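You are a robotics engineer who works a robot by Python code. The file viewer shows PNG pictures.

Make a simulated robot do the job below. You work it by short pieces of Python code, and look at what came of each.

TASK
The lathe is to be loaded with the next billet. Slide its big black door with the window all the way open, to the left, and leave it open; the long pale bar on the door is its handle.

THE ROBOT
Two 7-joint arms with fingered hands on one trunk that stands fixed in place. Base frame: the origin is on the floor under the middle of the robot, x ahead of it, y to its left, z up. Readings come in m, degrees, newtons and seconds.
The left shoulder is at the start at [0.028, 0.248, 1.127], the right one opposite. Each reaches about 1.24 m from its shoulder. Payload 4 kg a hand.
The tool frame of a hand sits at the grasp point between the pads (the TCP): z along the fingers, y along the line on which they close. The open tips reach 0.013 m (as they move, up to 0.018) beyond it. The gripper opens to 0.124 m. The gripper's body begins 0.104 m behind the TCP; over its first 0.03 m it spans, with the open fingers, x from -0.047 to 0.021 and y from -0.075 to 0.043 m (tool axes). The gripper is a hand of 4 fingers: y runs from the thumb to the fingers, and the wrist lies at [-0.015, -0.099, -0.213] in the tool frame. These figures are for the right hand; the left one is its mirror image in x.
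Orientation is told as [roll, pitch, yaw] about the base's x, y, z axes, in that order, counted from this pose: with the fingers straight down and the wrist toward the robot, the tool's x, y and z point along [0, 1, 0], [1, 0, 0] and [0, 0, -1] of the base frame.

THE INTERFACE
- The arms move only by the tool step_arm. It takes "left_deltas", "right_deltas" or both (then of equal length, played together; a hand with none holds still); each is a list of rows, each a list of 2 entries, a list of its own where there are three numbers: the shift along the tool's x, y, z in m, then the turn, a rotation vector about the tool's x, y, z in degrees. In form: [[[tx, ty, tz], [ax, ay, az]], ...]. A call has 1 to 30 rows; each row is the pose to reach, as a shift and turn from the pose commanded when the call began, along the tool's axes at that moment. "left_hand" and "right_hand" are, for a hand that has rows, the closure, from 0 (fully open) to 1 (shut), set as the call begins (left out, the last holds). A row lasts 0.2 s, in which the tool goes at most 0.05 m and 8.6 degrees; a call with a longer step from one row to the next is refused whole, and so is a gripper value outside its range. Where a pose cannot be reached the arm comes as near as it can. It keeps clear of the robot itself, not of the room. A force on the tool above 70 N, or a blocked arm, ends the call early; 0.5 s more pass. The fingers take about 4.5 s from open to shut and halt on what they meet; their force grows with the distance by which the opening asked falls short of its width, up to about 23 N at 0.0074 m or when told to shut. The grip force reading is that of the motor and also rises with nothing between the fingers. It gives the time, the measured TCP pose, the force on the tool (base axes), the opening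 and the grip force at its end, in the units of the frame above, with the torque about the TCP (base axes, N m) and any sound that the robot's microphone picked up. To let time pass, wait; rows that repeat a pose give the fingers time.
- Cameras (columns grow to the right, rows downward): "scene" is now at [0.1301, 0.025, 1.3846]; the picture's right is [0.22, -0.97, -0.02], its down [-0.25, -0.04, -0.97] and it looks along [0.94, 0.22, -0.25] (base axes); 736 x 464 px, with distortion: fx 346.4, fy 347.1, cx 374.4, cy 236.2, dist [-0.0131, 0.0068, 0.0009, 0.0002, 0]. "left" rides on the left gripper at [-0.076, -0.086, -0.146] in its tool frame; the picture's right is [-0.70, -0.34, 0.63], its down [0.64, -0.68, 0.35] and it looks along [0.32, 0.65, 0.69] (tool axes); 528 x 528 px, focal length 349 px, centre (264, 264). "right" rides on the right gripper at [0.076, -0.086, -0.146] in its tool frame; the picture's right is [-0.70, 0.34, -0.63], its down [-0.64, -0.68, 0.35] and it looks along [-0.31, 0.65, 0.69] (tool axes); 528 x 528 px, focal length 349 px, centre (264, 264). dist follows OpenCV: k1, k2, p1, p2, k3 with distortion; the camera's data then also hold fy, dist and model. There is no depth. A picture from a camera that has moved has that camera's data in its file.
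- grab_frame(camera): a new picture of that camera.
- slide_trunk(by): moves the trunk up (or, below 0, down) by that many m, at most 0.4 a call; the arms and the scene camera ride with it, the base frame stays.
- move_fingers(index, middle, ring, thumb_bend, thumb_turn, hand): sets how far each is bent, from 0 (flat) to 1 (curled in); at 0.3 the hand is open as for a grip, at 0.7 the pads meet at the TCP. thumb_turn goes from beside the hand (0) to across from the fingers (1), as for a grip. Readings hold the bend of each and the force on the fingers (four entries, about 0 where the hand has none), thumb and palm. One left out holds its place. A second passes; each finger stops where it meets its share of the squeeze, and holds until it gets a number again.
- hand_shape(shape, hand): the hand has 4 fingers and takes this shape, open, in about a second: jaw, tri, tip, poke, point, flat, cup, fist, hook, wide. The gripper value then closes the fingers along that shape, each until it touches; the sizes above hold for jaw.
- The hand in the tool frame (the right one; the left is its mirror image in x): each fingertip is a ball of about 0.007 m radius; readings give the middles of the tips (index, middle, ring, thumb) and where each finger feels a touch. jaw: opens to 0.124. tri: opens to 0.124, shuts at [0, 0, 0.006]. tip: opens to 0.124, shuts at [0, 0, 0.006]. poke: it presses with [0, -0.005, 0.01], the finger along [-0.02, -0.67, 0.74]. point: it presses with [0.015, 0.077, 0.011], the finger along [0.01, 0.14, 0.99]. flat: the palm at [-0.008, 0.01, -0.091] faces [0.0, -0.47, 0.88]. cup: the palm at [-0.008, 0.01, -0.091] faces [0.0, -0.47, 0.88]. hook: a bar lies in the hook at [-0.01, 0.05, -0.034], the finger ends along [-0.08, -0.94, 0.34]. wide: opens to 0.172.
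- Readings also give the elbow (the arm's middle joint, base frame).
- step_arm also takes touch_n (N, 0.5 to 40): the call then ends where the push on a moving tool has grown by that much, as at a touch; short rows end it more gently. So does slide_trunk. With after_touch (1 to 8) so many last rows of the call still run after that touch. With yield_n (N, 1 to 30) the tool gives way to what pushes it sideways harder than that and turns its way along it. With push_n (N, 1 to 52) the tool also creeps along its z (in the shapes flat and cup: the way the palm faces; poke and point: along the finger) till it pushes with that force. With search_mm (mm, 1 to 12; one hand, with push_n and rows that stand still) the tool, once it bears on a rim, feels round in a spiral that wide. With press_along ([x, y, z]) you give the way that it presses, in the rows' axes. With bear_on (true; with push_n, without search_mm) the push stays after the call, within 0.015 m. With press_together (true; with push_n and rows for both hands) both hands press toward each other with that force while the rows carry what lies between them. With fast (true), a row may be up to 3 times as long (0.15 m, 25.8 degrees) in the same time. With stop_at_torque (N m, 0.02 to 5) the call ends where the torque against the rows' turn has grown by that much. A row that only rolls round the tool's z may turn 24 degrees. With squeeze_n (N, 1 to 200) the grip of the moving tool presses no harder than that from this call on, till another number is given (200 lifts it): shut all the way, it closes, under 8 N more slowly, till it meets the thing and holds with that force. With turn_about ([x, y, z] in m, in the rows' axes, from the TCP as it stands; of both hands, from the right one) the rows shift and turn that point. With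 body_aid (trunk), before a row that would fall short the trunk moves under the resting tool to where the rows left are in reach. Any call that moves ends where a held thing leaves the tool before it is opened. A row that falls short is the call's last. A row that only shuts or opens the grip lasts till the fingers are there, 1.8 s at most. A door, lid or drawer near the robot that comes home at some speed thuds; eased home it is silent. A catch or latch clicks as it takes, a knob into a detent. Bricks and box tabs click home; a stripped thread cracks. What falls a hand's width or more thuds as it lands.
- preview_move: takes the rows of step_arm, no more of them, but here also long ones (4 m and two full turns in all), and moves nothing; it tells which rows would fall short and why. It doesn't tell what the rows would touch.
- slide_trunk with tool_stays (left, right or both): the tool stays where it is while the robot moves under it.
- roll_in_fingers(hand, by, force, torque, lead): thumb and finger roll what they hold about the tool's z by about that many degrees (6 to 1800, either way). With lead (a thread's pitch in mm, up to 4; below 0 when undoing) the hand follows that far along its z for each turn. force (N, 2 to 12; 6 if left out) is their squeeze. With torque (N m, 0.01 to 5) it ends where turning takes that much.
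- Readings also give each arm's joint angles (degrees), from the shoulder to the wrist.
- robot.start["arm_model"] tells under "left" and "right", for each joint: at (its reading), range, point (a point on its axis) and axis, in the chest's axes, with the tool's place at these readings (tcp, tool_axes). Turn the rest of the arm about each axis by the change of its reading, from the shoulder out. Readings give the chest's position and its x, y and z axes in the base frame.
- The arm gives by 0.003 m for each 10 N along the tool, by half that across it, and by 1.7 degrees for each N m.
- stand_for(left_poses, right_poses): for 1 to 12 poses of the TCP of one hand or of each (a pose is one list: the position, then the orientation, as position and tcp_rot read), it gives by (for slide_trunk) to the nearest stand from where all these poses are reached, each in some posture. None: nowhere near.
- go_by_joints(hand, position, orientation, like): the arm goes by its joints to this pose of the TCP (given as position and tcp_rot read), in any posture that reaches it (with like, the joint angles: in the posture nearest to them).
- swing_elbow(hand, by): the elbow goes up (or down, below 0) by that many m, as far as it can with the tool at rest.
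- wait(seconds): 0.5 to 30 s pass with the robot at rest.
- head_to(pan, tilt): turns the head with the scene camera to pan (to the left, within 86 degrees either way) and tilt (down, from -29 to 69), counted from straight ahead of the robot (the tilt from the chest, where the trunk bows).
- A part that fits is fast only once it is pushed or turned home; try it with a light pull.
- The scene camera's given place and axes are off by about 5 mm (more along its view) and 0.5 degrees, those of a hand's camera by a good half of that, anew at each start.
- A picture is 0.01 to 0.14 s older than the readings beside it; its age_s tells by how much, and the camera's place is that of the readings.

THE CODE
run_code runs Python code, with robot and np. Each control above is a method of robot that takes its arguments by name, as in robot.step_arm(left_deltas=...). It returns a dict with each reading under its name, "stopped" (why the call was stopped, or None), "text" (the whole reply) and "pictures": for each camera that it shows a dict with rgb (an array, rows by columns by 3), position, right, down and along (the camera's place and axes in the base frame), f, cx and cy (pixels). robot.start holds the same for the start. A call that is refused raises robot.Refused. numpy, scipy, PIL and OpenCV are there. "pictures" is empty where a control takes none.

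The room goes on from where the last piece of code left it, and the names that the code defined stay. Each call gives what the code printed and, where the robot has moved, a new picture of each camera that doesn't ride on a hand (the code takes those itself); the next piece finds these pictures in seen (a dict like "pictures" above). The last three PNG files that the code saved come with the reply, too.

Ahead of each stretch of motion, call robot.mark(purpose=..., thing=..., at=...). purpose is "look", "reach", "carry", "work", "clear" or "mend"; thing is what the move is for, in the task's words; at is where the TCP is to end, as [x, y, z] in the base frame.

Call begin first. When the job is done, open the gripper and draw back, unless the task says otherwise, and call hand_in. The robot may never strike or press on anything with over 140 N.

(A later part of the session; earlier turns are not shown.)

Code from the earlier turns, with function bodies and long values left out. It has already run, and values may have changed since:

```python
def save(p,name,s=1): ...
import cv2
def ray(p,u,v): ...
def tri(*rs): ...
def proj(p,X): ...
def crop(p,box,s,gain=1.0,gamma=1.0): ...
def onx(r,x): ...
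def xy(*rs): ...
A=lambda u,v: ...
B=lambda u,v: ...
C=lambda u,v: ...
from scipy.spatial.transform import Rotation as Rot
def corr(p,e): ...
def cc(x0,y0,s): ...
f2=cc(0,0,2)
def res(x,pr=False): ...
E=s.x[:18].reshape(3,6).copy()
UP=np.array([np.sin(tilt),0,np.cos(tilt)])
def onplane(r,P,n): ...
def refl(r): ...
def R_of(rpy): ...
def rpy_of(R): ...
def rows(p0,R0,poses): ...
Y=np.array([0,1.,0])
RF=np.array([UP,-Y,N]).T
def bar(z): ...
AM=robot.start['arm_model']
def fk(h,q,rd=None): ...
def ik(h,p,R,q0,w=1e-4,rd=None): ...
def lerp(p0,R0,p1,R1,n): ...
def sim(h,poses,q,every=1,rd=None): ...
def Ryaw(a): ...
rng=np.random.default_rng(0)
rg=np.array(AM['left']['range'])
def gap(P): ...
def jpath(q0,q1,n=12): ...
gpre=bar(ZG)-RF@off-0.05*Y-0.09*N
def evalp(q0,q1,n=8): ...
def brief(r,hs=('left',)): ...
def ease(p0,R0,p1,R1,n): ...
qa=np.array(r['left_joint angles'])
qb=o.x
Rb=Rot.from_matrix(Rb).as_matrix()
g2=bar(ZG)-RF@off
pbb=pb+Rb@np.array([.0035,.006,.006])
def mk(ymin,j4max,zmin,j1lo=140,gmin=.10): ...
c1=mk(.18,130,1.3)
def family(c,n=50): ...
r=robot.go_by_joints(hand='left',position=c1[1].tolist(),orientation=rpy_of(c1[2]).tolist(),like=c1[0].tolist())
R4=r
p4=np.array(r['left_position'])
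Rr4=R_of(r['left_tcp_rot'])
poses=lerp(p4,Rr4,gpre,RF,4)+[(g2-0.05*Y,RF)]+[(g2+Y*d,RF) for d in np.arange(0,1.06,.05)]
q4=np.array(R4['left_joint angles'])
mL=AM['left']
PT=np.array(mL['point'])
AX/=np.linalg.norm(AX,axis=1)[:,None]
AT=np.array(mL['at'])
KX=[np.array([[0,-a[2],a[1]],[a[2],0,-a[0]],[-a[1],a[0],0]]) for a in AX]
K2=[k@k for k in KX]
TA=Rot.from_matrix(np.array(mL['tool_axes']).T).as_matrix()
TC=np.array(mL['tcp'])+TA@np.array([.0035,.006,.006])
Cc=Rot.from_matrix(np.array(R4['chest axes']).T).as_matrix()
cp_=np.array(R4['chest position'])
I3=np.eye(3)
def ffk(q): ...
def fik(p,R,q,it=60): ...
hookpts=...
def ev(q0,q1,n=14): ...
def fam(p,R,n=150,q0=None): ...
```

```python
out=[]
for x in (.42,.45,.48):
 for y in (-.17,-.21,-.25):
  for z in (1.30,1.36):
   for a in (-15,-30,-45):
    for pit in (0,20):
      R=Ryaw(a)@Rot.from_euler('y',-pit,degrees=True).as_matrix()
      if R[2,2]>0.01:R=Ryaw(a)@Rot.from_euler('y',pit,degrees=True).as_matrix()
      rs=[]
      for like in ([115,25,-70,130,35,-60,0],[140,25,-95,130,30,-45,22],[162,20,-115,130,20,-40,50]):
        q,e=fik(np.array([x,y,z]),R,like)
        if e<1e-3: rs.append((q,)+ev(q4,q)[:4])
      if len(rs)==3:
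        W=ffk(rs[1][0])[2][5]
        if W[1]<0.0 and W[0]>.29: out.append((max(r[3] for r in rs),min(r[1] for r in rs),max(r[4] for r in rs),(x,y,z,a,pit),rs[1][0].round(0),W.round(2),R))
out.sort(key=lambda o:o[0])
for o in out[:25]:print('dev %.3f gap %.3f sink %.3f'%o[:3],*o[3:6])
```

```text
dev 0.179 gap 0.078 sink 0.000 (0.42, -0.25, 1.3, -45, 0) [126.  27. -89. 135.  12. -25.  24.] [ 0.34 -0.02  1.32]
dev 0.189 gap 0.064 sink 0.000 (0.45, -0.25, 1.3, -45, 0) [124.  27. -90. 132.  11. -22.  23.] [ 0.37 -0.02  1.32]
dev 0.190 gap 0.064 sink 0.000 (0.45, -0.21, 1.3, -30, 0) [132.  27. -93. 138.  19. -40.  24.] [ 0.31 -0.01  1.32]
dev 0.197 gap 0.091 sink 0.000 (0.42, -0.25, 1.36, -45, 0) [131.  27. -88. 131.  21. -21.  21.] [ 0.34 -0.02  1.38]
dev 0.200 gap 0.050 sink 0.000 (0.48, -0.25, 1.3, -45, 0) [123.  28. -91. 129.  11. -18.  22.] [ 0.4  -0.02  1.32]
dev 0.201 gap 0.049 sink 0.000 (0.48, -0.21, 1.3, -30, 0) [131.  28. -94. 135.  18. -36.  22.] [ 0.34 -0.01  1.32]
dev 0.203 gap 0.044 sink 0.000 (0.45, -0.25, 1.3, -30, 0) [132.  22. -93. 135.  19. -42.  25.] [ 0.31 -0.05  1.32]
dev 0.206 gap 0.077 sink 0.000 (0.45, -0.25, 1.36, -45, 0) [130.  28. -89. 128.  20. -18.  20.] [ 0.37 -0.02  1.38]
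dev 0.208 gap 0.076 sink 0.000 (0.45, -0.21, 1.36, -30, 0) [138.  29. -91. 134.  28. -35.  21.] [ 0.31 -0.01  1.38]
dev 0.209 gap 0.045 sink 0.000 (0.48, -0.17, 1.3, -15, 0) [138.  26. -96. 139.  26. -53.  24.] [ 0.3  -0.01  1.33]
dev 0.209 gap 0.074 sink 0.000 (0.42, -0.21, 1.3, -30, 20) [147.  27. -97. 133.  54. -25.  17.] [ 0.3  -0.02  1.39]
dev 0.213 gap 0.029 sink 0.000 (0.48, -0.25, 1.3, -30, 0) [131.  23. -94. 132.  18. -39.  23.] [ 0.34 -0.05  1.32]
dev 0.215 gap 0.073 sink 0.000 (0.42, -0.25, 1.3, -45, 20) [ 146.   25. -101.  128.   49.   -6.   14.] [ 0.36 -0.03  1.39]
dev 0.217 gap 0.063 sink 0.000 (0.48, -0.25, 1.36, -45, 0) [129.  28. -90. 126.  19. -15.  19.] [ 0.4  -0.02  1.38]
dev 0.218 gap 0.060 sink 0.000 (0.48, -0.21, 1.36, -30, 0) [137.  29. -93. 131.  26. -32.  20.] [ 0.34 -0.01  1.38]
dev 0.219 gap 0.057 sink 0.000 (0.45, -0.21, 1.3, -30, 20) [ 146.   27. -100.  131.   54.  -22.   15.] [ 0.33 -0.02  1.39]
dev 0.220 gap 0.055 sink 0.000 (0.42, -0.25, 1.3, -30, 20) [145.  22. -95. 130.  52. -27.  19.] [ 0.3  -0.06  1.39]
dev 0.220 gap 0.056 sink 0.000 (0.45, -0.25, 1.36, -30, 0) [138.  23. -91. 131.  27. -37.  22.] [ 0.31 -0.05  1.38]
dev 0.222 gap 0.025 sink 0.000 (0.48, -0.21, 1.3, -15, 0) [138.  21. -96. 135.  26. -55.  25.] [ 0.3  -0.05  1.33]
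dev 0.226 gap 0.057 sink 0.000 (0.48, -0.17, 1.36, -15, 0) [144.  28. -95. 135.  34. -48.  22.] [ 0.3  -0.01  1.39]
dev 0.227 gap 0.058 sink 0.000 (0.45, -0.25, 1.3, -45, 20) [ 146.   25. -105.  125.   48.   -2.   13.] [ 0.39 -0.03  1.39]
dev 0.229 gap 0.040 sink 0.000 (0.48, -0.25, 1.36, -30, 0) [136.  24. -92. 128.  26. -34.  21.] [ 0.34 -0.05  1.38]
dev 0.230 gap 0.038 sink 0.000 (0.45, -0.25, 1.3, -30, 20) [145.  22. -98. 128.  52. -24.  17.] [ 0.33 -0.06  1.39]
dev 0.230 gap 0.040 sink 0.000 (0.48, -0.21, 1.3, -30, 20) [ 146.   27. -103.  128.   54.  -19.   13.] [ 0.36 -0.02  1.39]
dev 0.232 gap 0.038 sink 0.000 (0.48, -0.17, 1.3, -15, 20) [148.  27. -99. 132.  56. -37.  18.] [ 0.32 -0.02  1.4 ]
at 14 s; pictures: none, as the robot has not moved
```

```python
T=[((0.44,-0.22,1.28),Ryaw(-35)),((0.43,-0.25,1.30),Ryaw(-42)),((0.44,-0.22,1.24),Ryaw(-35))]
for p,R in T: fam(np.array(p),R,200)
q,e=fik(np.array(T[1][0]),T[1][1],[140,25,-95,130,30,-45,22]);jpath(q4,q,10)
```

```text
target [ 0.44 -0.22  1.28] 90
   [ 52. -23. -31. 138.  35. -93. -74.] gap -0.057 elgap 0.20 dev 0.30 sink 0.089 [0.39 0.03 0.83]
   [ 68.  -1. -41. 138.  41. -75. -51.] gap -0.017 elgap 0.11 dev 0.24 sink 0.016 [0.5  0.21 0.91]
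   [ 86.  16. -56. 138.  40. -58. -29.] gap 0.027 elgap 0.09 dev 0.20 sink 0.000 [0.53 0.36 1.07]
   [109.  25. -75. 138.  30. -44.  -3.] gap 0.068 elgap 0.14 dev 0.18 sink 0.000 [0.5  0.44 1.25]
   [122.  27. -87. 138.  20. -38.  15.] gap 0.089 elgap 0.19 dev 0.18 sink 0.000 [0.45 0.45 1.35]
   [131.  27. -95. 138.  11. -36.  29.] gap 0.100 elgap 0.23 dev 0.17 sink 0.000 [0.42 0.45 1.41]
   [ 139.   26. -102.  138.    3.  -35.   42.] gap 0.106 elgap 0.25 dev 0.17 sink 0.000 [0.38 0.44 1.46]
   [ 147.   24. -109.  138.   -6.  -35.   56.] gap 0.111 elgap 0.27 dev 0.17 sink 0.000 [0.34 0.43 1.5 ]
   [ 163.   17. -123.  138.  -24.  -40.   84.] gap 0.115 elgap 0.30 dev 0.18 sink 0.000 [0.24 0.37 1.59]
   [ 170.   12. -129.  138.  -30.  -44.   96.] gap 0.116 elgap 0.30 dev 0.18 sink 0.000 [0.18 0.33 1.62]
   [  52.  -23.  -31.  138. -145.   93.  106.] gap 0.096 elgap 0.20 dev 0.29 sink 0.207 [0.39 0.03 0.83]
   [  67.   -1.  -41.  138. -139.   76.  128.] gap 0.081 elgap 0.11 dev 0.25 sink 0.157 [0.5  0.21 0.91]
   [  78.    9.  -49.  138. -139.   66.  140.] gap 0.073 elgap 0.09 dev 0.23 sink 0.129 [0.53 0.3  0.99]
   [  89.   17.  -58.  138. -141.   56.  153.] gap 0.065 elgap 0.10 dev 0.21 sink 0.103 [0.53 0.37 1.09]
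   [ 102.   23.  -69.  138. -146.   47.  168.] gap 0.056 elgap 0.12 dev 0.20 sink 0.078 [0.51 0.42 1.2 ]
   [ 117.   27.  -83.  138. -156.   40. -172.] gap 0.031 elgap 0.17 dev 0.16 sink 0.027 [0.47 0.45 1.31]
   [ 127.   27.  -91.  138. -164.   37. -159.] gap 0.028 elgap 0.21 dev 0.17 sink 0.007 [0.44 0.45 1.38]
   [ 155.   21. -116.  138.  164.   37. -109.] gap 0.176 elgap 0.29 dev 0.22 sink 0.000 [0.29 0.4  1.55]
   [ 162.   17. -122.  138.  157.   40.  -97.] gap 0.177 elgap 0.30 dev 0.21 sink 0.000 [0.24 0.37 1.59]
   [ 170.   12. -129.  138.  150.   44.  -84.] gap 0.180 elgap 0.30 dev 0.22 sink 0.000 [0.18 0.33 1.62]
target [ 0.43 -0.25  1.3 ] 101
   [ 55. -23. -31. 135.  42. -89. -74.] gap -0.067 elgap 0.18 dev 0.30 sink 0.092 [0.41 0.03 0.84]
   [ 64.  -9. -37. 135.  46. -77. -61.] gap -0.039 elgap 0.13 dev 0.26 sink 0.039 [0.48 0.15 0.89]
   [ 74.   3. -44. 135.  48. -65. -49.] gap -0.011 elgap 0.10 dev 0.23 sink 0.000 [0.52 0.25 0.97]
   [ 86.  13. -54. 135.  46. -52. -35.] gap 0.021 elgap 0.09 dev 0.21 sink 0.000 [0.54 0.34 1.07]
   [102.  21. -68. 135.  39. -40. -17.] gap 0.057 elgap 0.12 dev 0.19 sink 0.000 [0.52 0.41 1.2 ]
   [110.  24. -75. 135.  33. -35.  -5.] gap 0.074 elgap 0.14 dev 0.18 sink 0.000 [0.5  0.43 1.27]
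   [127.  26. -90. 135.  13. -28.  24.] gap 0.098 elgap 0.21 dev 0.18 sink 0.000 [0.44 0.44 1.38]
   [133.  26. -96. 135.   4. -27.  37.] gap 0.102 elgap 0.23 dev 0.18 sink 0.000 [0.41 0.44 1.42]
   [ 141.   24. -103.  135.   -8.  -28.   53.] gap 0.105 elgap 0.25 dev 0.18 sink 0.000 [0.37 0.43 1.47]
   [ 147.   23. -108.  135.  -17.  -29.   65.] gap 0.107 elgap 0.27 dev 0.18 sink 0.000 [0.34 0.42 1.51]
   [ 154.   20. -114.  135.  -27.  -32.   80.] gap 0.107 elgap 0.28 dev 0.18 sink 0.000 [0.3  0.4  1.55]
   [  55.  -23.  -31.  135. -138.   90.  106.] gap 0.086 elgap 0.18 dev 0.27 sink 0.202 [0.41 0.03 0.84]
   [  68.   -4.  -40.  135. -133.   72.  124.] gap 0.078 elgap 0.11 dev 0.24 sink 0.154 [0.5  0.19 0.92]
   [  80.    8.  -49.  135. -133.   59.  137.] gap 0.067 elgap 0.09 dev 0.21 sink 0.119 [0.53 0.29 1.01]
   [  93.   17.  -60.  135. -136.   46.  153.] gap 0.056 elgap 0.10 dev 0.20 sink 0.086 [0.53 0.37 1.13]
   [ 108.   23.  -73.  135. -146.   36.  172.] gap 0.045 elgap 0.14 dev 0.20 sink 0.057 [0.5  0.42 1.25]
   [ 118.   25.  -82.  135. -156.   31. -172.] gap 0.020 elgap 0.17 dev 0.17 sink 0.009 [0.47 0.44 1.32]
   [ 125.   26.  -88.  135. -164.   29. -160.] gap 0.017 elgap 0.20 dev 0.18 sink 0.000 [0.45 0.44 1.37]
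   [ 146.   23. -107.  135.  164.   29. -116.] gap 0.158 elgap 0.27 dev 0.23 sink 0.000 [0.35 0.42 1.5 ]
   [ 155.   20. -115.  135.  152.   32.  -99.] gap 0.163 elgap 0.29 dev 0.21 sink 0.000 [0.29 0.39 1.55]
   [ 165.   14. -124.  135.  142.   39.  -81.] gap 0.165 elgap 0.30 dev 0.21 sink 0.000 [0.22 0.35 1.6 ]
target [ 0.44 -0.22  1.24] 79
   [ 44. -23. -33. 140.  33. -92. -79.] gap -0.057 elgap 0.24 dev 0.32 sink 0.102 [0.35 0.03 0.78]
   [ 54. -10. -38. 140.  37. -82. -65.] gap -0.037 elgap 0.18 dev 0.28 sink 0.054 [0.43 0.14 0.81]
   [ 66.   4. -46. 140.  38. -70. -49.] gap -0.010 elgap 0.12 dev 0.24 sink 0.008 [0.5  0.26 0.9 ]
   [ 77.  13. -54. 140.  37. -61. -37.] gap 0.010 elgap 0.10 dev 0.21 sink 0.000 [0.52 0.33 0.98]
   [ 88.  19. -63. 140.  33. -53. -23.] gap 0.032 elgap 0.10 dev 0.19 sink 0.000 [0.53 0.39 1.08]
   [105.  25. -77. 140.  24. -45.  -2.] gap 0.059 elgap 0.13 dev 0.18 sink 0.000 [0.51 0.43 1.22]
   [114.  26. -86. 140.  17. -42.  10.] gap 0.072 elgap 0.16 dev 0.17 sink 0.000 [0.48 0.44 1.29]
   [128.  26. -97. 140.   6. -39.  30.] gap 0.086 elgap 0.21 dev 0.17 sink 0.000 [0.44 0.44 1.38]
   [ 139.   24. -107.  140.   -5.  -39.   47.] gap 0.094 elgap 0.24 dev 0.17 sink 0.000 [0.39 0.43 1.46]
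   [ 147.   21. -114.  140.  -13.  -40.   60.] gap 0.100 elgap 0.26 dev 0.17 sink 0.000 [0.35 0.4  1.51]
   [ 167.    9. -129.  140.  -30.  -49.   92.] gap 0.105 elgap 0.29 dev 0.17 sink 0.000 [0.21 0.3  1.61]
   [  44.  -23.  -33.  140. -147.   92.  101.] gap 0.105 elgap 0.24 dev 0.31 sink 0.209 [0.35 0.03 0.78]
   [  54.  -10.  -38.  140. -143.   82.  115.] gap 0.094 elgap 0.18 dev 0.29 sink 0.178 [0.43 0.14 0.81]
   [  66.    4.  -46.  140. -142.   71.  130.] gap 0.079 elgap 0.12 dev 0.26 sink 0.145 [0.49 0.25 0.89]
   [  79.   14.  -56.  140. -144.   59.  147.] gap 0.065 elgap 0.10 dev 0.25 sink 0.112 [0.53 0.35 1.01]
   [  96.   23.  -70.  140. -151.   49.  167.] gap 0.051 elgap 0.11 dev 0.23 sink 0.076 [0.52 0.42 1.15]
   [ 113.   26.  -84.  140. -161.   42. -172.] gap 0.024 elgap 0.16 dev 0.16 sink 0.032 [0.49 0.44 1.28]
   [ 150.   20. -116.  140.  164.   41. -115.] gap 0.169 elgap 0.27 dev 0.20 sink 0.000 [0.33 0.39 1.53]
   [ 170.    6. -132.  140.  148.   52.  -82.] gap 0.177 elgap 0.28 dev 0.22 sink 0.000 [0.19 0.28 1.62]
0.0 [0.43 0.17 1.35] gap 0.175 dev 0.0 el [-0.07  0.59  1.51] wr [0.34 0.33 1.5 ]
0.1 [0.44 0.24 1.39] gap 0.17 dev 0.03 el [-0.09  0.66  1.42] wr [0.32 0.42 1.48]
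0.2 [0.46 0.3  1.4 ] gap 0.159 dev 0.05 el [-0.08  0.72  1.32] wr [0.32 0.48 1.44]
0.3 [0.48 0.32 1.4 ] gap 0.136 dev 0.07 el [-0.04  0.75  1.23] wr [0.34 0.5  1.39]
0.4 [0.52 0.3  1.4 ] gap 0.105 dev 0.1 el [0.03 0.77 1.16] wr [0.37 0.48 1.36]
0.5 [0.54 0.25 1.4 ] gap 0.075 dev 0.12 el [0.13 0.76 1.12] wr [0.41 0.43 1.34]
0.6 [0.55 0.16 1.4 ] gap 0.059 dev 0.14 el [0.23 0.73 1.12] wr [0.43 0.35 1.34]
0.7 [0.55 0.05 1.4 ] gap 0.066 dev 0.14 el [0.32 0.68 1.15] wr [0.44 0.26 1.35]
0.8 [ 0.51 -0.06  1.39] gap 0.095 dev 0.11 el [0.39 0.61 1.21] wr [0.42 0.15 1.35]
0.9 [ 0.47 -0.16  1.35] gap 0.139 dev 0.06 el [0.43 0.53 1.29] wr [0.38 0.06 1.35]
1.0 [ 0.43 -0.24  1.3 ] gap 0.184 dev 0.0 el [0.44 0.44 1.38] wr [ 0.34 -0.03  1.32]
at 14 s; pictures: none, as the robot has not moved
```

```python
pt=np.array([0.435,-0.23,1.315]);Rt=Ryaw(-37)
for like in ([90,16,-56,136,40,-58,-29],[110,25,-75,136,30,-44,-3],[140,25,-100,136,5,-35,40],[160,17,-120,136,-20,-40,80]):
    q,e=fik(pt,Rt,like);print(q.round(0),np.round(ev(q4,q)[:4],3))
qt,e=fik(pt,Rt,[142,25,-100,136,5,-35,40]);assert ev(q4,qt)[0]>.08
robot.mark(purpose="reach",thing="door handle",at=pt.tolist())
r=robot.go_by_joints(hand='left',position=pt.tolist(),orientation=rpy_of(Rt).tolist(),like=qt.tolist())
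brief(r);R5=r
p5=np.array(r['left_position']);Rr5=R_of(r['left_tcp_rot'])
poses=lerp(p5,Rr5,gpre,RF,2)+[(g2-0.05*Y,RF)]+[(g2+Y*d,RF) for d in np.arange(0,1.06,.05)]
print(robot.preview_move(left_deltas=rows(p5,Rr5,poses))['text'])
P5={}
for c in('left','right'): P5[c]=robot.grab_frame(camera=c)['pictures'][c];save(P5[c],c+'.png',1.5)
```

```text
[ 91.  15. -55. 136.  44. -56. -29.] [0.033 0.092 0.208 0.   ]
[113.  25. -74. 136.  35. -40.  -4.] [0.078 0.154 0.186 0.   ]
[140.  27. -99. 136.   6. -30.  41.] [0.115 0.262 0.176 0.   ]
[ 161.   20. -118.  136.  -22.  -33.   82.] [0.121 0.306 0.18  0.   ]
Traceback (most recent call last):
  File "code23", line 7, in <module>
    r=robot.go_by_joints(hand='left',position=pt.tolist(),orientation=rpy_of(Rt).tolist(),like=qt.tolist())
Refused: it found no way there; nothing moved
at 14 s; pictures: scene
```

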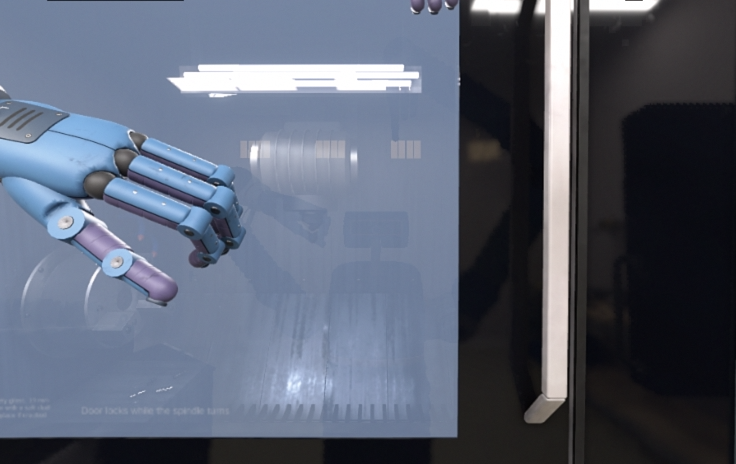

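```python
def mets(q0,q1,n=20):
    ts=np.linspace(0,1,n+1);F=[ffk(q0*(1-t)+q1*t) for t in ts];o={}
    for nm,P in(('tcp',np.array([f[0] for f in F])),('body',np.array([f[0]+f[1]@np.array([0,-.04,-.13]) for f in F])),('wr',np.array([f[2][5] for f in F]))):
        u=P[-1]-P[0];tt=np.clip((P-P[0])@u/(u@u),0,1)
        o[nm]=np.round([np.linalg.norm(P-P[0]-tt[:,None]*u,axis=1).max(),np.linalg.norm(P-P[0]-ts[:,None]*u,axis=1).max(),min(P[0,2],P[-1,2])-P[:,2].min()],3)
    return o
print('1 want',mets(qa,qb));qs,e=fik(pbb,Rb,[9,125,45,135,120,-40,-40]);print('1 same',qs.round(0),e,mets(qa,qs))
print('2 want',mets(qa,c1[0]));print('2 got',mets(qa,q4));print('3 want',mets(q4,qt))
fam(c1[1],c1[2],150,qa)
print(robot.preview_move(left_deltas=rows(p4,Rr4,[(pt,Rt)]))['text'])
```

```text
1 want {'tcp': array([0.127, 0.224, 0.022]), 'body': array([0.171, 0.232, 0.   ]), 'wr': array([0.227, 0.251, 0.   ])}
1 same [  1. 124.  56. 136. 126. -25. -49.] 1.4726105672922518e-06 {'tcp': array([0.044, 0.044, 0.   ]), 'body': array([0.033, 0.034, 0.   ]), 'wr': array([0.026, 0.026, 0.   ])}
2 want {'tcp': array([0.136, 0.19 , 0.008]), 'body': array([0.186, 0.205, 0.   ]), 'wr': array([0.231, 0.231, 0.012])}
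2 got {'tcp': array([0.209, 0.22 , 0.   ]), 'body': array([0.097, 0.111, 0.   ]), 'wr': array([0.025, 0.025, 0.   ])}
3 want {'tcp': array([0.176, 0.312, 0.   ]), 'body': array([0.168, 0.295, 0.   ]), 'wr': array([0.202, 0.297, 0.   ])}
target [0.4297 0.1716 1.3478] 85
   [  82.   29.   -3.  130.  106. -103.  -23.] gap 0.133 elgap 0.14 dev 0.18 sink 0.054 [0.48 0.5  1.06]
   [  82.   17.    4.  130.  102. -115.  -20.] gap 0.131 elgap 0.11 dev 0.19 sink 0.069 [0.52 0.4  1.05]
   [ 83.  35.  -7. 130. 108. -97. -25.] gap 0.134 elgap 0.17 dev 0.17 sink 0.046 [0.45 0.54 1.07]
   [ 87.  50. -18. 130. 114. -81. -31.] gap 0.139 elgap 0.26 dev 0.15 sink 0.027 [0.37 0.64 1.11]
   [ 95.  60. -31. 130. 120. -70. -37.] gap 0.143 elgap 0.33 dev 0.13 sink 0.015 [0.3  0.69 1.16]
   [105.  66. -44. 130. 125. -64. -41.] gap 0.146 elgap 0.38 dev 0.13 sink 0.010 [0.25 0.71 1.19]
   [118.  70. -59. 130. 130. -59. -46.] gap 0.149 elgap 0.42 dev 0.13 sink 0.007 [0.21 0.72 1.23]
   [ 156.   72. -103.  130.  142.  -49.  -58.] gap 0.152 elgap 0.51 dev 0.14 sink 0.008 [0.13 0.73 1.3 ]
   [ 170.   70. -118.  130.  147.  -46.  -63.] gap 0.153 elgap 0.52 dev 0.15 sink 0.009 [0.1  0.73 1.32]
   [ 82.  17.   4. 130. -78. 115. 160.] gap 0.118 elgap 0.11 dev 0.24 sink 0.000 [0.52 0.4  1.05]
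   [ 84.  43. -12. 130. -69.  89. 152.] gap 0.113 elgap 0.21 dev 0.22 sink 0.000 [0.42 0.59 1.09]
   [ 97.  62. -34. 130. -59.  69. 142.] gap 0.115 elgap 0.34 dev 0.22 sink 0.000 [0.29 0.7  1.17]
   [145.  72. -90. 130. -42.  52. 126.] gap 0.131 elgap 0.49 dev 0.23 sink 0.000 [0.15 0.73 1.28]
   [ 164.   71. -112.  130.  -35.   47.  119.] gap 0.136 elgap 0.52 dev 0.24 sink 0.000 [0.11 0.73 1.31]
   [-66. 111. 125. 130. 128. -60. -45.] gap 0.106 elgap 0.41 dev 0.04 sink 0.000 [0.22 0.72 1.22]
   [-50. 108. 107. 130. 133. -55. -49.] gap 0.110 elgap 0.45 dev 0.04 sink 0.000 [0.18 0.73 1.25]
   [-10. 110.  62. 130. 147. -46. -63.] gap 0.124 elgap 0.55 dev 0.03 sink 0.000 [0.1  0.73 1.32]
   [  0. 112.  50. 130. 153. -44. -69.] gap 0.129 elgap 0.58 dev 0.03 sink 0.000 [0.07 0.72 1.35]
   [ 12. 118.  35. 130. 164. -41. -80.] gap 0.136 elgap 0.62 dev 0.02 sink 0.000 [0.03 0.7  1.39]
   [  25.  135.   14.  130. -164.  -41. -111.] gap 0.100 elgap 0.66 dev 0.37 sink 0.000 [-0.07  0.61  1.49]
   [-66. 111. 125. 130. -52.  60. 135.] gap 0.038 elgap 0.41 dev 0.30 sink 0.000 [0.22 0.72 1.22]
   [-53. 109. 111. 130. -48.  56. 131.] gap 0.040 elgap 0.45 dev 0.29 sink 0.000 [0.19 0.73 1.24]
   [-36. 108.  91. 130. -43.  52. 126.] gap 0.045 elgap 0.49 dev 0.28 sink 0.000 [0.15 0.73 1.27]
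   [-16. 109.  68. 130. -35.  47. 119.] gap 0.053 elgap 0.53 dev 0.26 sink 0.000 [0.11 0.73 1.31]
   [ -4. 111.  55. 130. -29.  45. 114.] gap 0.058 elgap 0.56 dev 0.25 sink 0.000 [0.08 0.72 1.34]
   [  9. 116.  39. 130. -19.  42. 104.] gap 0.062 elgap 0.61 dev 0.24 sink 0.000 [0.04 0.7  1.38]
   [ 20. 126.  23. 130.  -1.  40.  85.] gap 0.062 elgap 0.66 dev 0.22 sink 0.000 [-0.02  0.66  1.44]
   [ 24. 134.  15. 130.  13.  41.  71.] gap 0.059 elgap 0.66 dev 0.21 sink 0.000 [-0.06  0.62  1.48]
   [ 27. 147.   5. 130.  33.  46.  52.] gap 0.050 elgap 0.66 dev 0.20 sink 0.000 [-0.11  0.53  1.55]
left hand would fall short: row 1 (row 1: joint 2 at its end (1 is at the shoulder); short by 0.058 m and 6.0 degrees; another posture of the arm reaches the last pose; with body_aid the robot looks for a place from which the rows are in reach)
left fingertips at the last pose, as now bent (base frame): [[0.398, -0.25, 1.311], [0.403, -0.258, 1.328], [0.403, -0.249, 1.346], [0.352, -0.257, 1.265]]
at 14 s; pictures: scene
```

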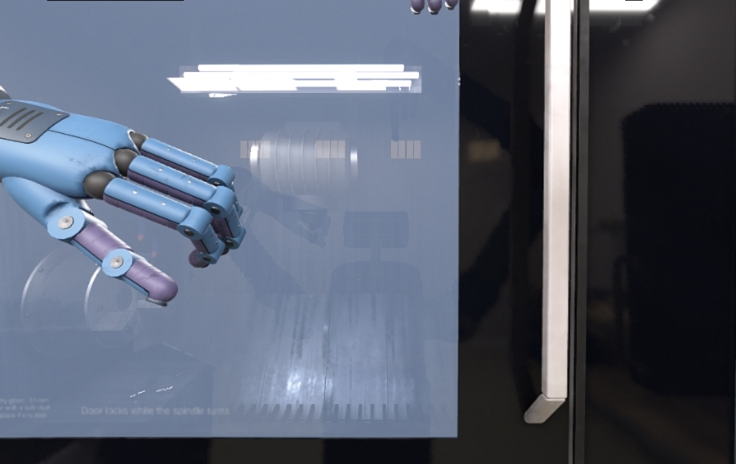

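```python
from scipy.interpolate import CubicSpline
import time
def mkpath(p0,R0,vias,p1,R1,n):
    V=[np.r_[p0,Rot.from_matrix(R0@RF.T).as_rotvec()]]+list(vias)+[np.r_[p1,Rot.from_matrix(R1@RF.T).as_rotvec()]]
    X=CubicSpline(np.linspace(0,1,len(V)),np.array(V),bc_type='natural')(np.linspace(0,1,n+1))
    return X,[(x[:3],cv2.Rodrigues(x[3:].copy())[0]@RF) for x in X[1:]]
def roll(q,poses,it=4):
    Q=[];Es=[]
    for p,R in poses:
        q,e=fik(p,R,q,it);Q.append(q);Es.append(e)
    return np.array(Q),np.array(Es)
def pcost(v,q0,p0,R0,pr=False,n=24):
    X,poses=mkpath(p0,R0,v.reshape(-1,6),gpre,RF,n);Q,Es=roll(q0,poses)
    d=np.diff(X,axis=0);L=np.linalg.norm(d[:,:3],axis=1).sum();A=np.linalg.norm(d[:,3:],axis=1).sum()
    c=L+.12*A+10*Es.max();h=lambda x:np.maximum(x,0)
    g=[];eg=[];wx=[];ez=[]
    for q,(p,R) in zip(Q,poses):
        pts=ffk(q)[2];g.append(gap(p+hookpts@R.T).min());eg.append(gap(pts[3]));wx.append(min(pts[5,0],(p+hookpts@R.T)[:,0].min()+.03));ez.append(pts[3,2])
        if pr:print(p.round(2),rpy_of(R).round(0),q.round(0),pts[3].round(2),round(g[-1],3))
    c+=10*h(.09-min(g))+10*h(.19-min(eg))+10*h(.28-min(wx))+10*h(X[:,2].max()-1.46)+.02*h(132-Q[-1,0])+.02*h(Q[-1,5]+30)+.03*h((rg[:,0]+6-Q).max())+.03*h((Q-rg[:,1]+6).max())+.02*h(Q[-1,1]-40)
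    if pr:print('L',L,'A',np.degrees(A),c)
    return c
def cem(v0,q0,p0,R0,T=40,sig=1.):
    sg=np.tile([.04,.06,.06,.25,.25,.25],len(v0)//6)*sig;mu=v0.copy();C=np.diag(sg**2);best=(pcost(mu,q0,p0,R0),mu);t=time.time()
    while time.time()-t<T:
        S=rng.multivariate_normal(mu,C,36);cs=np.array([pcost(s_,q0,p0,R0) for s_ in S]);o=np.argsort(cs)[:9]
        if cs[o[0]]<best[0]:best=(cs[o[0]],S[o[0]])
        w=np.log(9.5)-np.log(np.arange(1,10));w/=w.sum();D=S[o]-mu;C=.75*C+.25*(D.T*w)@D;mu=mu+w@D
    return best
qg,_=fik(gpre,RF,[140,14,-92,123,39,-66,17])
def via(q):
    p,R=ffk(np.array(q,float))[:2];return np.r_[p,Rot.from_matrix(R@RF.T).as_rotvec()]
v0=np.r_[via([35,85,0,130,25,5,55]),via([100,55,-60,133,35,-40,35])]
print(v0);b=cem(v0,q4,p4,Rr4,45);print(b);pcost(b[1],q4,p4,Rr4,True)
```

```text
[ 0.5679  0.312   1.385  -1.0548  0.3604 -0.4153  0.6149  0.0671  1.3717
 -0.8619  0.4126 -0.1716]
(np.float64(0.7304526693677067), array([ 0.4439,  0.1976,  1.3399, -0.4282,  0.102 , -0.812 ,  0.516 ,
        0.015 ,  1.3533, -0.4179,  0.0151, -0.6801]))
[0.43 0.18 1.35] [  51.  -13. -113.] [ 27. 130.  11. 132.  18.  38.  61.] [-0.06  0.64  1.46] 0.206
[0.43 0.19 1.34] [  57.  -16. -117.] [ 28. 123.   9. 134.  18.  36.  57.] [-0.05  0.68  1.4 ] 0.211
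[0.43 0.2  1.34] [  64.  -18. -120.] [ 30. 115.   7. 136.  17.  34.  53.] [-0.04  0.72  1.35] 0.215
[0.43 0.2  1.34] [  70.  -20. -125.] [ 32. 108.   4. 137.  16.  32.  49.] [-0.02  0.74  1.29] 0.219
[0.43 0.21 1.34] [  76.  -22. -129.] [ 35. 102.   1. 137.  15.  31.  46.] [0.01 0.76 1.24] 0.221
[0.43 0.21 1.34] [  82.  -23. -132.] [ 37.  96.  -2. 138.  14.  30.  42.] [0.03 0.76 1.19] 0.221
[0.44 0.2  1.34] [  86.  -24. -136.] [ 36.  91.  -1. 138.  13.  29.  40.] [0.06 0.77 1.15] 0.219
[0.44 0.2  1.34] [  90.  -24. -138.] [ 44.  84.  -9. 138.   7.  28.  42.] [0.09 0.76 1.11] 0.216
[0.45 0.19 1.34] [  93.  -24. -140.] [ 49.  79. -13. 138.   3.  26.  43.] [0.13 0.76 1.08] 0.21
[0.46 0.17 1.34] [  95.  -25. -141.] [ 54.  75. -19. 138.  -0.  23.  44.] [0.16 0.75 1.06] 0.202
[0.47 0.15 1.34] [  97.  -25. -141.] [ 59.  72. -25. 138.  -4.  20.  46.] [0.19 0.74 1.05] 0.193
[0.48 0.13 1.35] [  97.  -25. -141.] [ 66.  69. -32. 138.  -8.  17.  48.] [0.22 0.73 1.06] 0.183
[0.49 0.1  1.35] [  97.  -25. -140.] [ 73.  67. -40. 138. -12.  12.  50.] [0.24 0.72 1.07] 0.173
[0.5  0.07 1.35] [  96.  -24. -137.] [ 83.  66. -50. 138. -16.   7.  53.] [0.27 0.71 1.1 ] 0.163
[0.51 0.04 1.35] [  95.  -23. -135.] [ 95.  64. -62. 138. -19.   1.  56.] [0.29 0.7  1.14] 0.154
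[0.52 0.02 1.35] [  93.  -22. -131.] [109.  61. -76. 138. -18.  -6.  57.] [0.3  0.69 1.2 ] 0.146
[ 0.52 -0.01  1.35] [  92.  -21. -127.] [121.  57. -89. 138. -15. -14.  56.] [0.31 0.66 1.26] 0.14
[ 0.53 -0.04  1.36] [  90.  -19. -122.] [131.  52. -97. 138.  -9. -21.  53.] [0.31 0.63 1.33] 0.135
[ 0.53 -0.07  1.36] [  89.  -16. -117.] [ 138.   46. -103.  137.   -3.  -28.   50.] [0.32 0.59 1.39] 0.131
[ 0.53 -0.11  1.36] [  88.  -14. -112.] [ 144.   39. -107.  136.    4.  -34.   48.] [0.31 0.55 1.45] 0.128
[ 0.53 -0.14  1.36] [  87.  -10. -107.] [ 150.   32. -109.  135.   12.  -40.   47.] [0.3  0.49 1.5 ] 0.126
[ 0.53 -0.17  1.36] [  86.   -7. -101.] [ 155.   24. -111.  132.   20.  -45.   46.] [0.28 0.43 1.54] 0.124
[ 0.53 -0.2   1.35] [ 86.  -4. -96.] [ 160.   17. -112.  129.   28.  -48.   44.] [0.26 0.36 1.58] 0.122
[ 0.53 -0.23  1.35] [ 86.   0. -90.] [ 164.    9. -113.  125.   37.  -50.   42.] [0.23 0.3  1.61] 0.12
L 0.49493606560443193 A 111.50934789367835 0.7304526693677067
at 14 s; pictures: none, as the robot has not moved
```

```python
X,poses=mkpath(p4,Rr4,b[1].reshape(-1,6),gpre,RF,24)
pv=robot.preview_move(left_deltas=rows(p4,Rr4,poses+[(g2-0.05*Y,RF)]+[(g2+Y*d,RF) for d in (0,.3,.6,.85,1.08)]))
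print(pv['text']);print([k for k in pv])
print(np.linalg.norm(np.diff(X[:,:3],axis=0),axis=1).max(),np.degrees(np.linalg.norm(np.diff(X[:,3:],axis=0),axis=1)).max())
```

```text
left hand would fall short: row 20, 21, 22, 23, 24, 25, 26, 27 (row 20: joint 2, 5 at its end (1 is at the shoulder); short by 0.009 m and 2.0 degrees; another posture of the arm reaches the last pose; with body_aid the robot looks for a place from which the rows are in reach)
left fingertips at the last pose, as now bent (base frame): [[0.6, 0.865, 1.34], [0.61, 0.861, 1.357], [0.604, 0.867, 1.375], [0.567, 0.834, 1.293]]
['stopped', 'text', 'left hand would fall short', 'left fingertips at the last pose, as now bent (base frame)', 'pictures']
0.0305316584854121 7.599076575877119
at 14 s; pictures: scene
```

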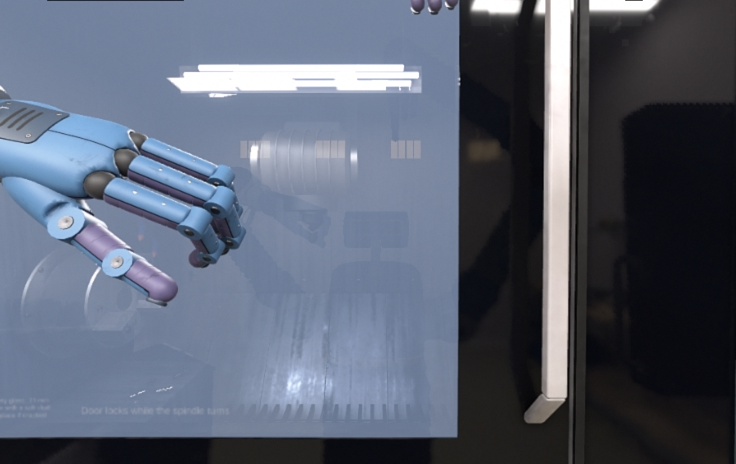

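```python
def pcost2(v,q0,p0,R0,pr=False,n=24,ds=(0.016,-0.016)):
    X,poses=mkpath(p0,R0,v.reshape(-1,6),gpre,RF,n)
    d=np.diff(X,axis=0);L=np.linalg.norm(d[:,:3],axis=1).sum();A=np.linalg.norm(d[:,3:],axis=1).sum()
    h=lambda x:np.maximum(x,0)
    HP=np.array([p+hookpts@R.T for p,R in poses])
    c=L+.12*A+10*h(.09-gap(HP).min())+10*h(.25-HP[...,0].min())+10*h(X[:,2].max()-1.46)
    for dd in ds:
        sh=dd*np.array([.65,-.6,.45])
        Q,Es=roll(q0,[(p+sh,R) for p,R in poses],3)
        PTS=np.array([ffk(q)[2] for q in Q[1::2]])
        c+=10*h(Es.max()-.002)+10*h(.19-gap(PTS[:,3]).min())+10*h(.26-PTS[:,5,0].min())+.01*h(130-Q[-1,0])+.01*h(Q[-1,0]-158)+.01*h(Q[-1,5]+30)+.02*h((rg[:,0]+5-Q).max())+.02*h((Q-rg[:,1]+5).max())+.01*h(Q[-1,1]-40)+.01*h(np.abs(np.diff(Q,axis=0)).max()-14)
        if pr:
            for q,(p,R) in list(zip(Q,poses))[1::2]:print(p.round(2),rpy_of(R).round(0),q.round(0),ffk(q)[2][3].round(2))
    if pr:print('L',L,'A',np.degrees(A),c)
    return c
pcost=pcost2
v1=b[1].copy();v1[:3]+=[-.02,.07,-.03]
b2=cem(v1,q4,p4,Rr4,70,.7);print(b2);pcost(b2[1],q4,p4,Rr4,True)
X,poses=mkpath(p4,Rr4,b2[1].reshape(-1,6),gpre,RF,24)
print(robot.preview_move(left_deltas=rows(p4,Rr4,poses+[(g2-0.05*Y,RF)]+[(g2+Y*d,RF) for d in (0,.3,.6,.85,1.08)]))['text'])
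```

```text
(np.float64(0.7638488931552474), array([ 0.4464,  0.2099,  1.3352, -0.4422,  0.0261, -0.8151,  0.5194,
        0.0029,  1.353 , -0.4121, -0.0407, -0.7067]))
[0.43 0.2  1.34] [  59.  -16. -117.] [ 26. 122.  11. 134.  18.  34.  55.] [-0.04  0.68  1.4 ]
[0.43 0.21 1.34] [  73.  -20. -125.] [ 30. 107.   6. 136.  15.  30.  47.] [-0.    0.74  1.28]
[0.44 0.22 1.34] [  86.  -22. -133.] [ 34.  93.   0. 137.  12.  29.  40.] [0.05 0.77 1.17]
[0.45 0.21 1.34] [  95.  -23. -139.] [ 43.  81.  -8. 137.   7.  27.  38.] [0.11 0.76 1.08]
[0.46 0.18 1.34] [ 100.  -23. -143.] [ 53.  72. -19. 137.   0.  23.  38.] [0.18 0.74 1.04]
[0.48 0.13 1.34] [ 101.  -23. -143.] [ 65.  66. -32. 137.  -6.  16.  41.] [0.24 0.71 1.04]
[0.5  0.07 1.35] [ 100.  -22. -139.] [ 81.  62. -49. 136. -13.   7.  45.] [0.3  0.69 1.09]
[0.52 0.   1.35] [  97.  -21. -133.] [103.  57. -72. 136. -15.  -6.  48.] [0.33 0.66 1.18]
[ 0.53 -0.06  1.36] [  93.  -18. -124.] [124.  49. -91. 135.  -7. -20.  45.] [0.35 0.62 1.3 ]
[ 0.53 -0.12  1.36] [  89.  -13. -113.] [ 138.   37. -101.  134.    6.  -34.   41.] [0.35 0.53 1.42]
[ 0.53 -0.17  1.36] [  87.   -7. -102.] [ 149.   24. -106.  130.   22.  -46.   39.] [0.32 0.43 1.52]
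[ 0.53 -0.23  1.35] [ 86.   0. -90.] [ 158.   10. -108.  122.   39.  -53.   35.] [0.27 0.31 1.58]
[0.43 0.2  1.34] [  59.  -16. -117.] [ 33. 121.   4. 136.  16.  36.  57.] [-0.07  0.69  1.38]
[0.43 0.21 1.34] [  73.  -20. -125.] [ 45. 106. -10. 138.  13.  33.  48.] [-0.03  0.75  1.25]
[0.44 0.22 1.34] [  86.  -22. -133.] [ 63.  99. -32. 139.  21.  33.  30.] [-0.01  0.76  1.19]
[0.45 0.21 1.34] [  95.  -23. -139.] [ 67.  95. -40. 139.  31.  34.  14.] [0.03 0.77 1.16]
[0.46 0.18 1.34] [ 100.  -23. -143.] [ 68.  86. -40. 139.  32.  30.   8.] [0.09 0.76 1.13]
[0.48 0.13 1.34] [ 101.  -23. -143.] [ 71.  76. -42. 139.  25.  20.  11.] [0.18 0.75 1.09]
[0.5  0.07 1.35] [ 100.  -22. -139.] [ 82.  67. -52. 139.  18.   8.  15.] [0.26 0.71 1.1 ]
[0.52 0.   1.35] [  97.  -21. -133.] [ 95.  59. -64. 139.  15.  -6.  17.] [0.32 0.68 1.14]
[ 0.53 -0.06  1.36] [  93.  -18. -124.] [107.  51. -73. 139.  18. -22.  15.] [0.37 0.63 1.21]
[ 0.53 -0.12  1.36] [  89.  -13. -113.] [117.  40. -79. 138.  23. -40.  13.] [0.42 0.55 1.29]
[ 0.53 -0.17  1.36] [  87.   -7. -102.] [125.  28. -83. 134.  29. -58.  13.] [0.44 0.46 1.37]
[ 0.53 -0.23  1.35] [ 86.   0. -90.] [132.  15. -86. 127.  37. -72.  12.] [0.43 0.35 1.44]
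L 0.5207471819076532 A 116.0525878086594 0.7638488931552474
every row is in reach
left fingertips at the last pose, as now bent (base frame): [[0.6, 0.865, 1.34], [0.61, 0.861, 1.357], [0.604, 0.867, 1.375], [0.567, 0.834, 1.293]]
at 14 s; pictures: scene
```

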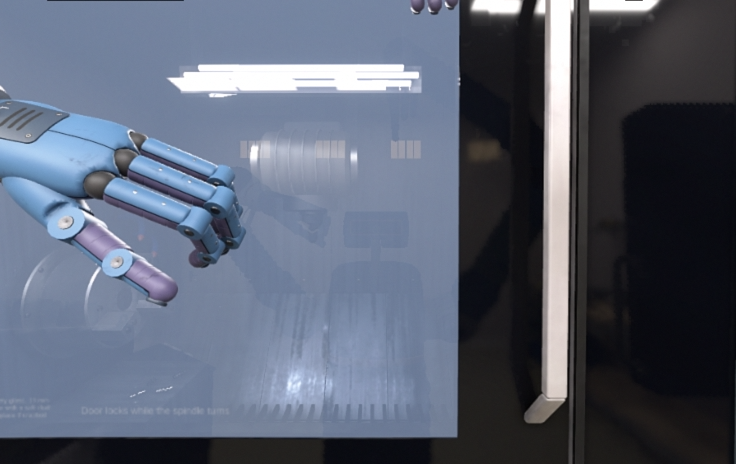

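```python
for dy in (-.02,-.01,.01,.02,.03,.045):
    v=b2[1].copy();v[1]+=dy
    X,poses=mkpath(p4,Rr4,v.reshape(-1,6),gpre,RF,24)
    Q,Es=roll(q4,poses)
    print(dy,Q[-1].round(0),Q[:,3].max().round(0),robot.preview_move(left_deltas=rows(p4,Rr4,poses+[(g2-0.05*Y,RF)]+[(g2+Y*d,RF) for d in (0,.3,.6,.85,1.08)]))['text'].split('\n')[0][:170])
```

```text
-0.02 [ 154.   12. -104.  125.   39.  -57.   31.] 139.0 left hand would fall short: row 20, 21, 22, 23, 24, 25, 26, 27 (row 20: joint 2, 5 at its end (1 is at the shoulder); short by 0.007 m and 2.0 degrees; another posture of
-0.01 [146.  14. -98. 125.  39. -62.  24.] 139.0 every row is in reach
0.01 [139.  14. -92. 125.  39. -66.  18.] 138.0 every row is in reach
0.02 [137.  15. -90. 125.  38. -68.  16.] 137.0 every row is in reach
0.03 [136.  14. -89. 125.  38. -69.  15.] 137.0 every row is in reach
0.045 [134.  14. -88. 125.  38. -70.  13.] 137.0 every row is in reach
at 14 s; pictures: scene
```

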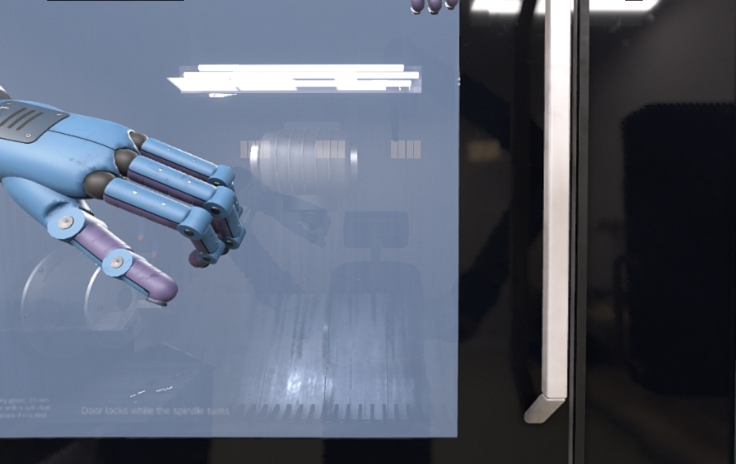

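```python
v=b2[1].copy();v[1]+=.015
pc,Rc=c1[1].copy(),c1[2].copy()
X,poses=mkpath(pc,Rc,v.reshape(-1,6),gpre,RF,24)
print(np.linalg.norm(np.diff(X[:,:3],axis=0),axis=1).max(),np.degrees(np.linalg.norm(np.diff(X[:,3:],axis=0),axis=1)).max())
X,poses=mkpath(pc,Rc,v.reshape(-1,6),gpre,RF,26)
seg=poses[:21]
robot.mark(purpose="reach",thing="door handle",at=seg[-1][0].tolist())
r=robot.step_arm(left_deltas=rows(pc,Rc,seg));pc,Rc=seg[-1];R5=r
brief(r);print(pc,rpy_of(Rc),r['left_fingertips'])
print(roll(np.array(r['left_joint angles']),poses[21:]+[(g2-.05*Y,RF)])[0].round(0))
print(robot.preview_move(left_deltas=rows(pc,Rc,poses[21:]+[(g2-0.05*Y,RF)]+[(g2+Y*d,RF) for d in np.arange(0,1.1,.05)]))['text'])
P5={}
for c in('left','right'): P5[c]=robot.grab_frame(camera=c)['pictures'][c];save(P5[c],c+'.png',2)
```

```text
0.03505228957662681 8.18559645313878
t 18.2 stopped None
left [('position', [0.5313, -0.1018, 1.3545]), ('tcp_rot', [90.4, -14.7, -116.5]), ('contact_force', [0.0, -0.9, 0.4]), ('moment', [-0.05, 0.0, 0.02]), ('joint angles', [122.0, 41.2, -84.5, 135.8, 16.2, -34.1, 22.8]), ('elbow', [0.3988, 0.564, 1.3168]), ('bend', [0.57, 0.51, 0.56, 1.0, 0.14]), ('finger forces', [0.0, 0.1, 0.0, 0.0, 0.0, 0.1])]
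left joints allow a turn about the tool's z of [50.0, -160.0]
[ 0.5317 -0.1006  1.356 ] [  90.3015  -14.4511 -116.8114] [[-0.007, 0.0367, -0.0172], [0.0096, 0.0425, -0.0097], [0.0281, 0.036, -0.0156], [-0.0574, 0.0686, -0.0468]]
[[126.  37. -87. 135.  20. -40.  22.]
 [130.  32. -89. 133.  24. -48.  21.]
 [134.  26. -91. 131.  29. -54.  20.]
 [137.  20. -92. 128.  33. -61.  19.]
 [140.  14. -93. 125.  39. -66.  19.]
 [136.  16. -97. 118.  34. -58.  15.]]
every row is in reach
left fingertips at the last pose, as now bent (base frame): [[0.602, 0.835, 1.342], [0.612, 0.831, 1.358], [0.606, 0.837, 1.377], [0.569, 0.804, 1.294]]
at 18 s; pictures: scene, left.png, right.png
```

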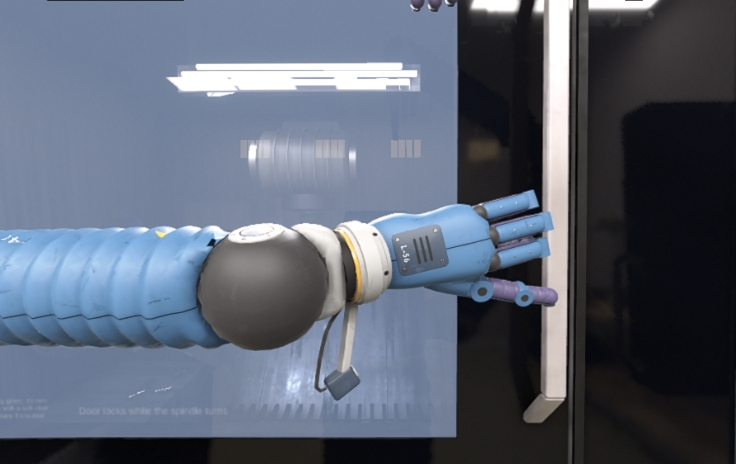

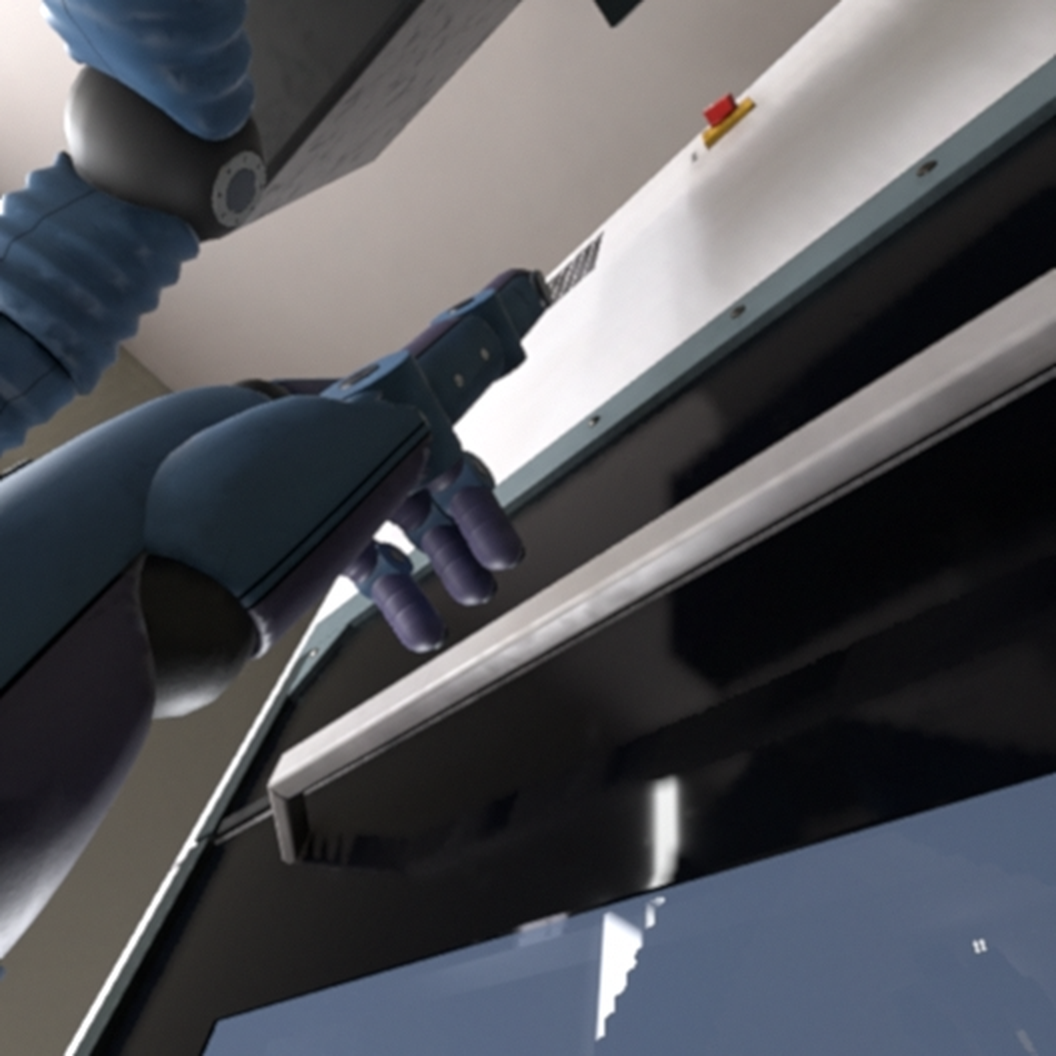

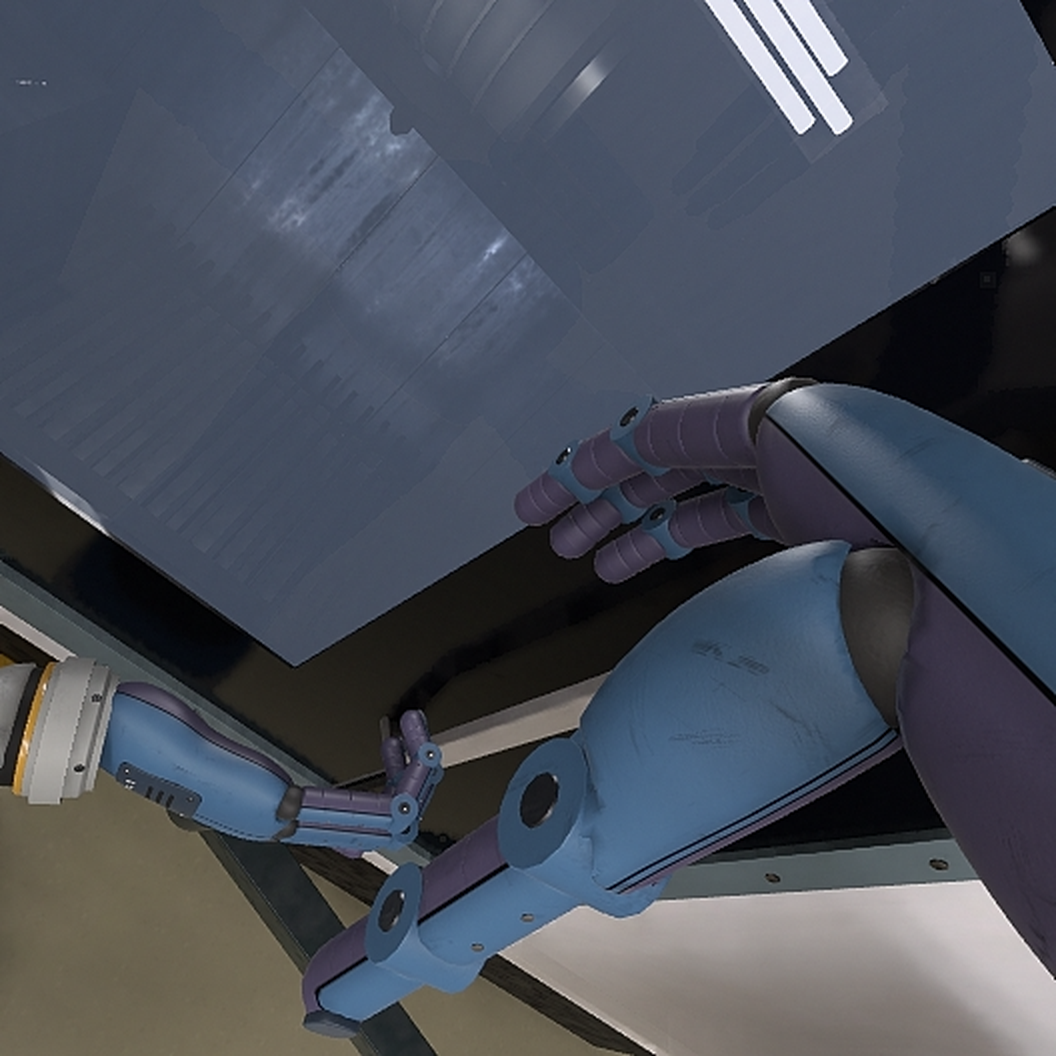

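```python
from PIL import ImageDraw
p5=np.array(R5['left_position']);Rr5=R_of(R5['left_tcp_rot'])
cr=corr(P5['right'],E[2]);cl=corr(P5['left'],E[1])
for nm,uv,x in [('mcp',(290,803),.033),('pip',(403,808),.038),('dip',(430,755),.037),('tip',(413,722),.028)]:
    print(nm,Rr5.T@(onplane(ray(cr,*f2(*uv)),p5+Rr5[:,0]*x,Rr5[:,0])-p5))
def overlay(p,name,dy=0,s_=2):
    im=crop(p,(0,0,p['rgb'].shape[1],p['rgb'].shape[0]),s_,gamma=.7);d=ImageDraw.Draw(im)
    for (x,y),col in [((.5625,-.240),'red'),((.5625,-.2135),'lime'),((.578,-.2135),'cyan')]:
        for t in np.linspace(0,.52,27):
            Xw=np.array([x,y+dy,1.155])+UP*t
            if (Xw-p['position'])@p['along']>.03:
                u,v=(proj(p,Xw)+.5)*s_;d.ellipse([u-2,v-2,u+2,v+2],fill=col)
    im.save(name)
overlay(cl,'a.png')
```

```text
mcp [ 0.033   0.0362 -0.0991]
pip [ 0.038   0.072  -0.0567]
dip [ 0.037   0.0594 -0.0265]
tip [ 0.028   0.0387 -0.0179]
at 18 s; pictures: a.png
```

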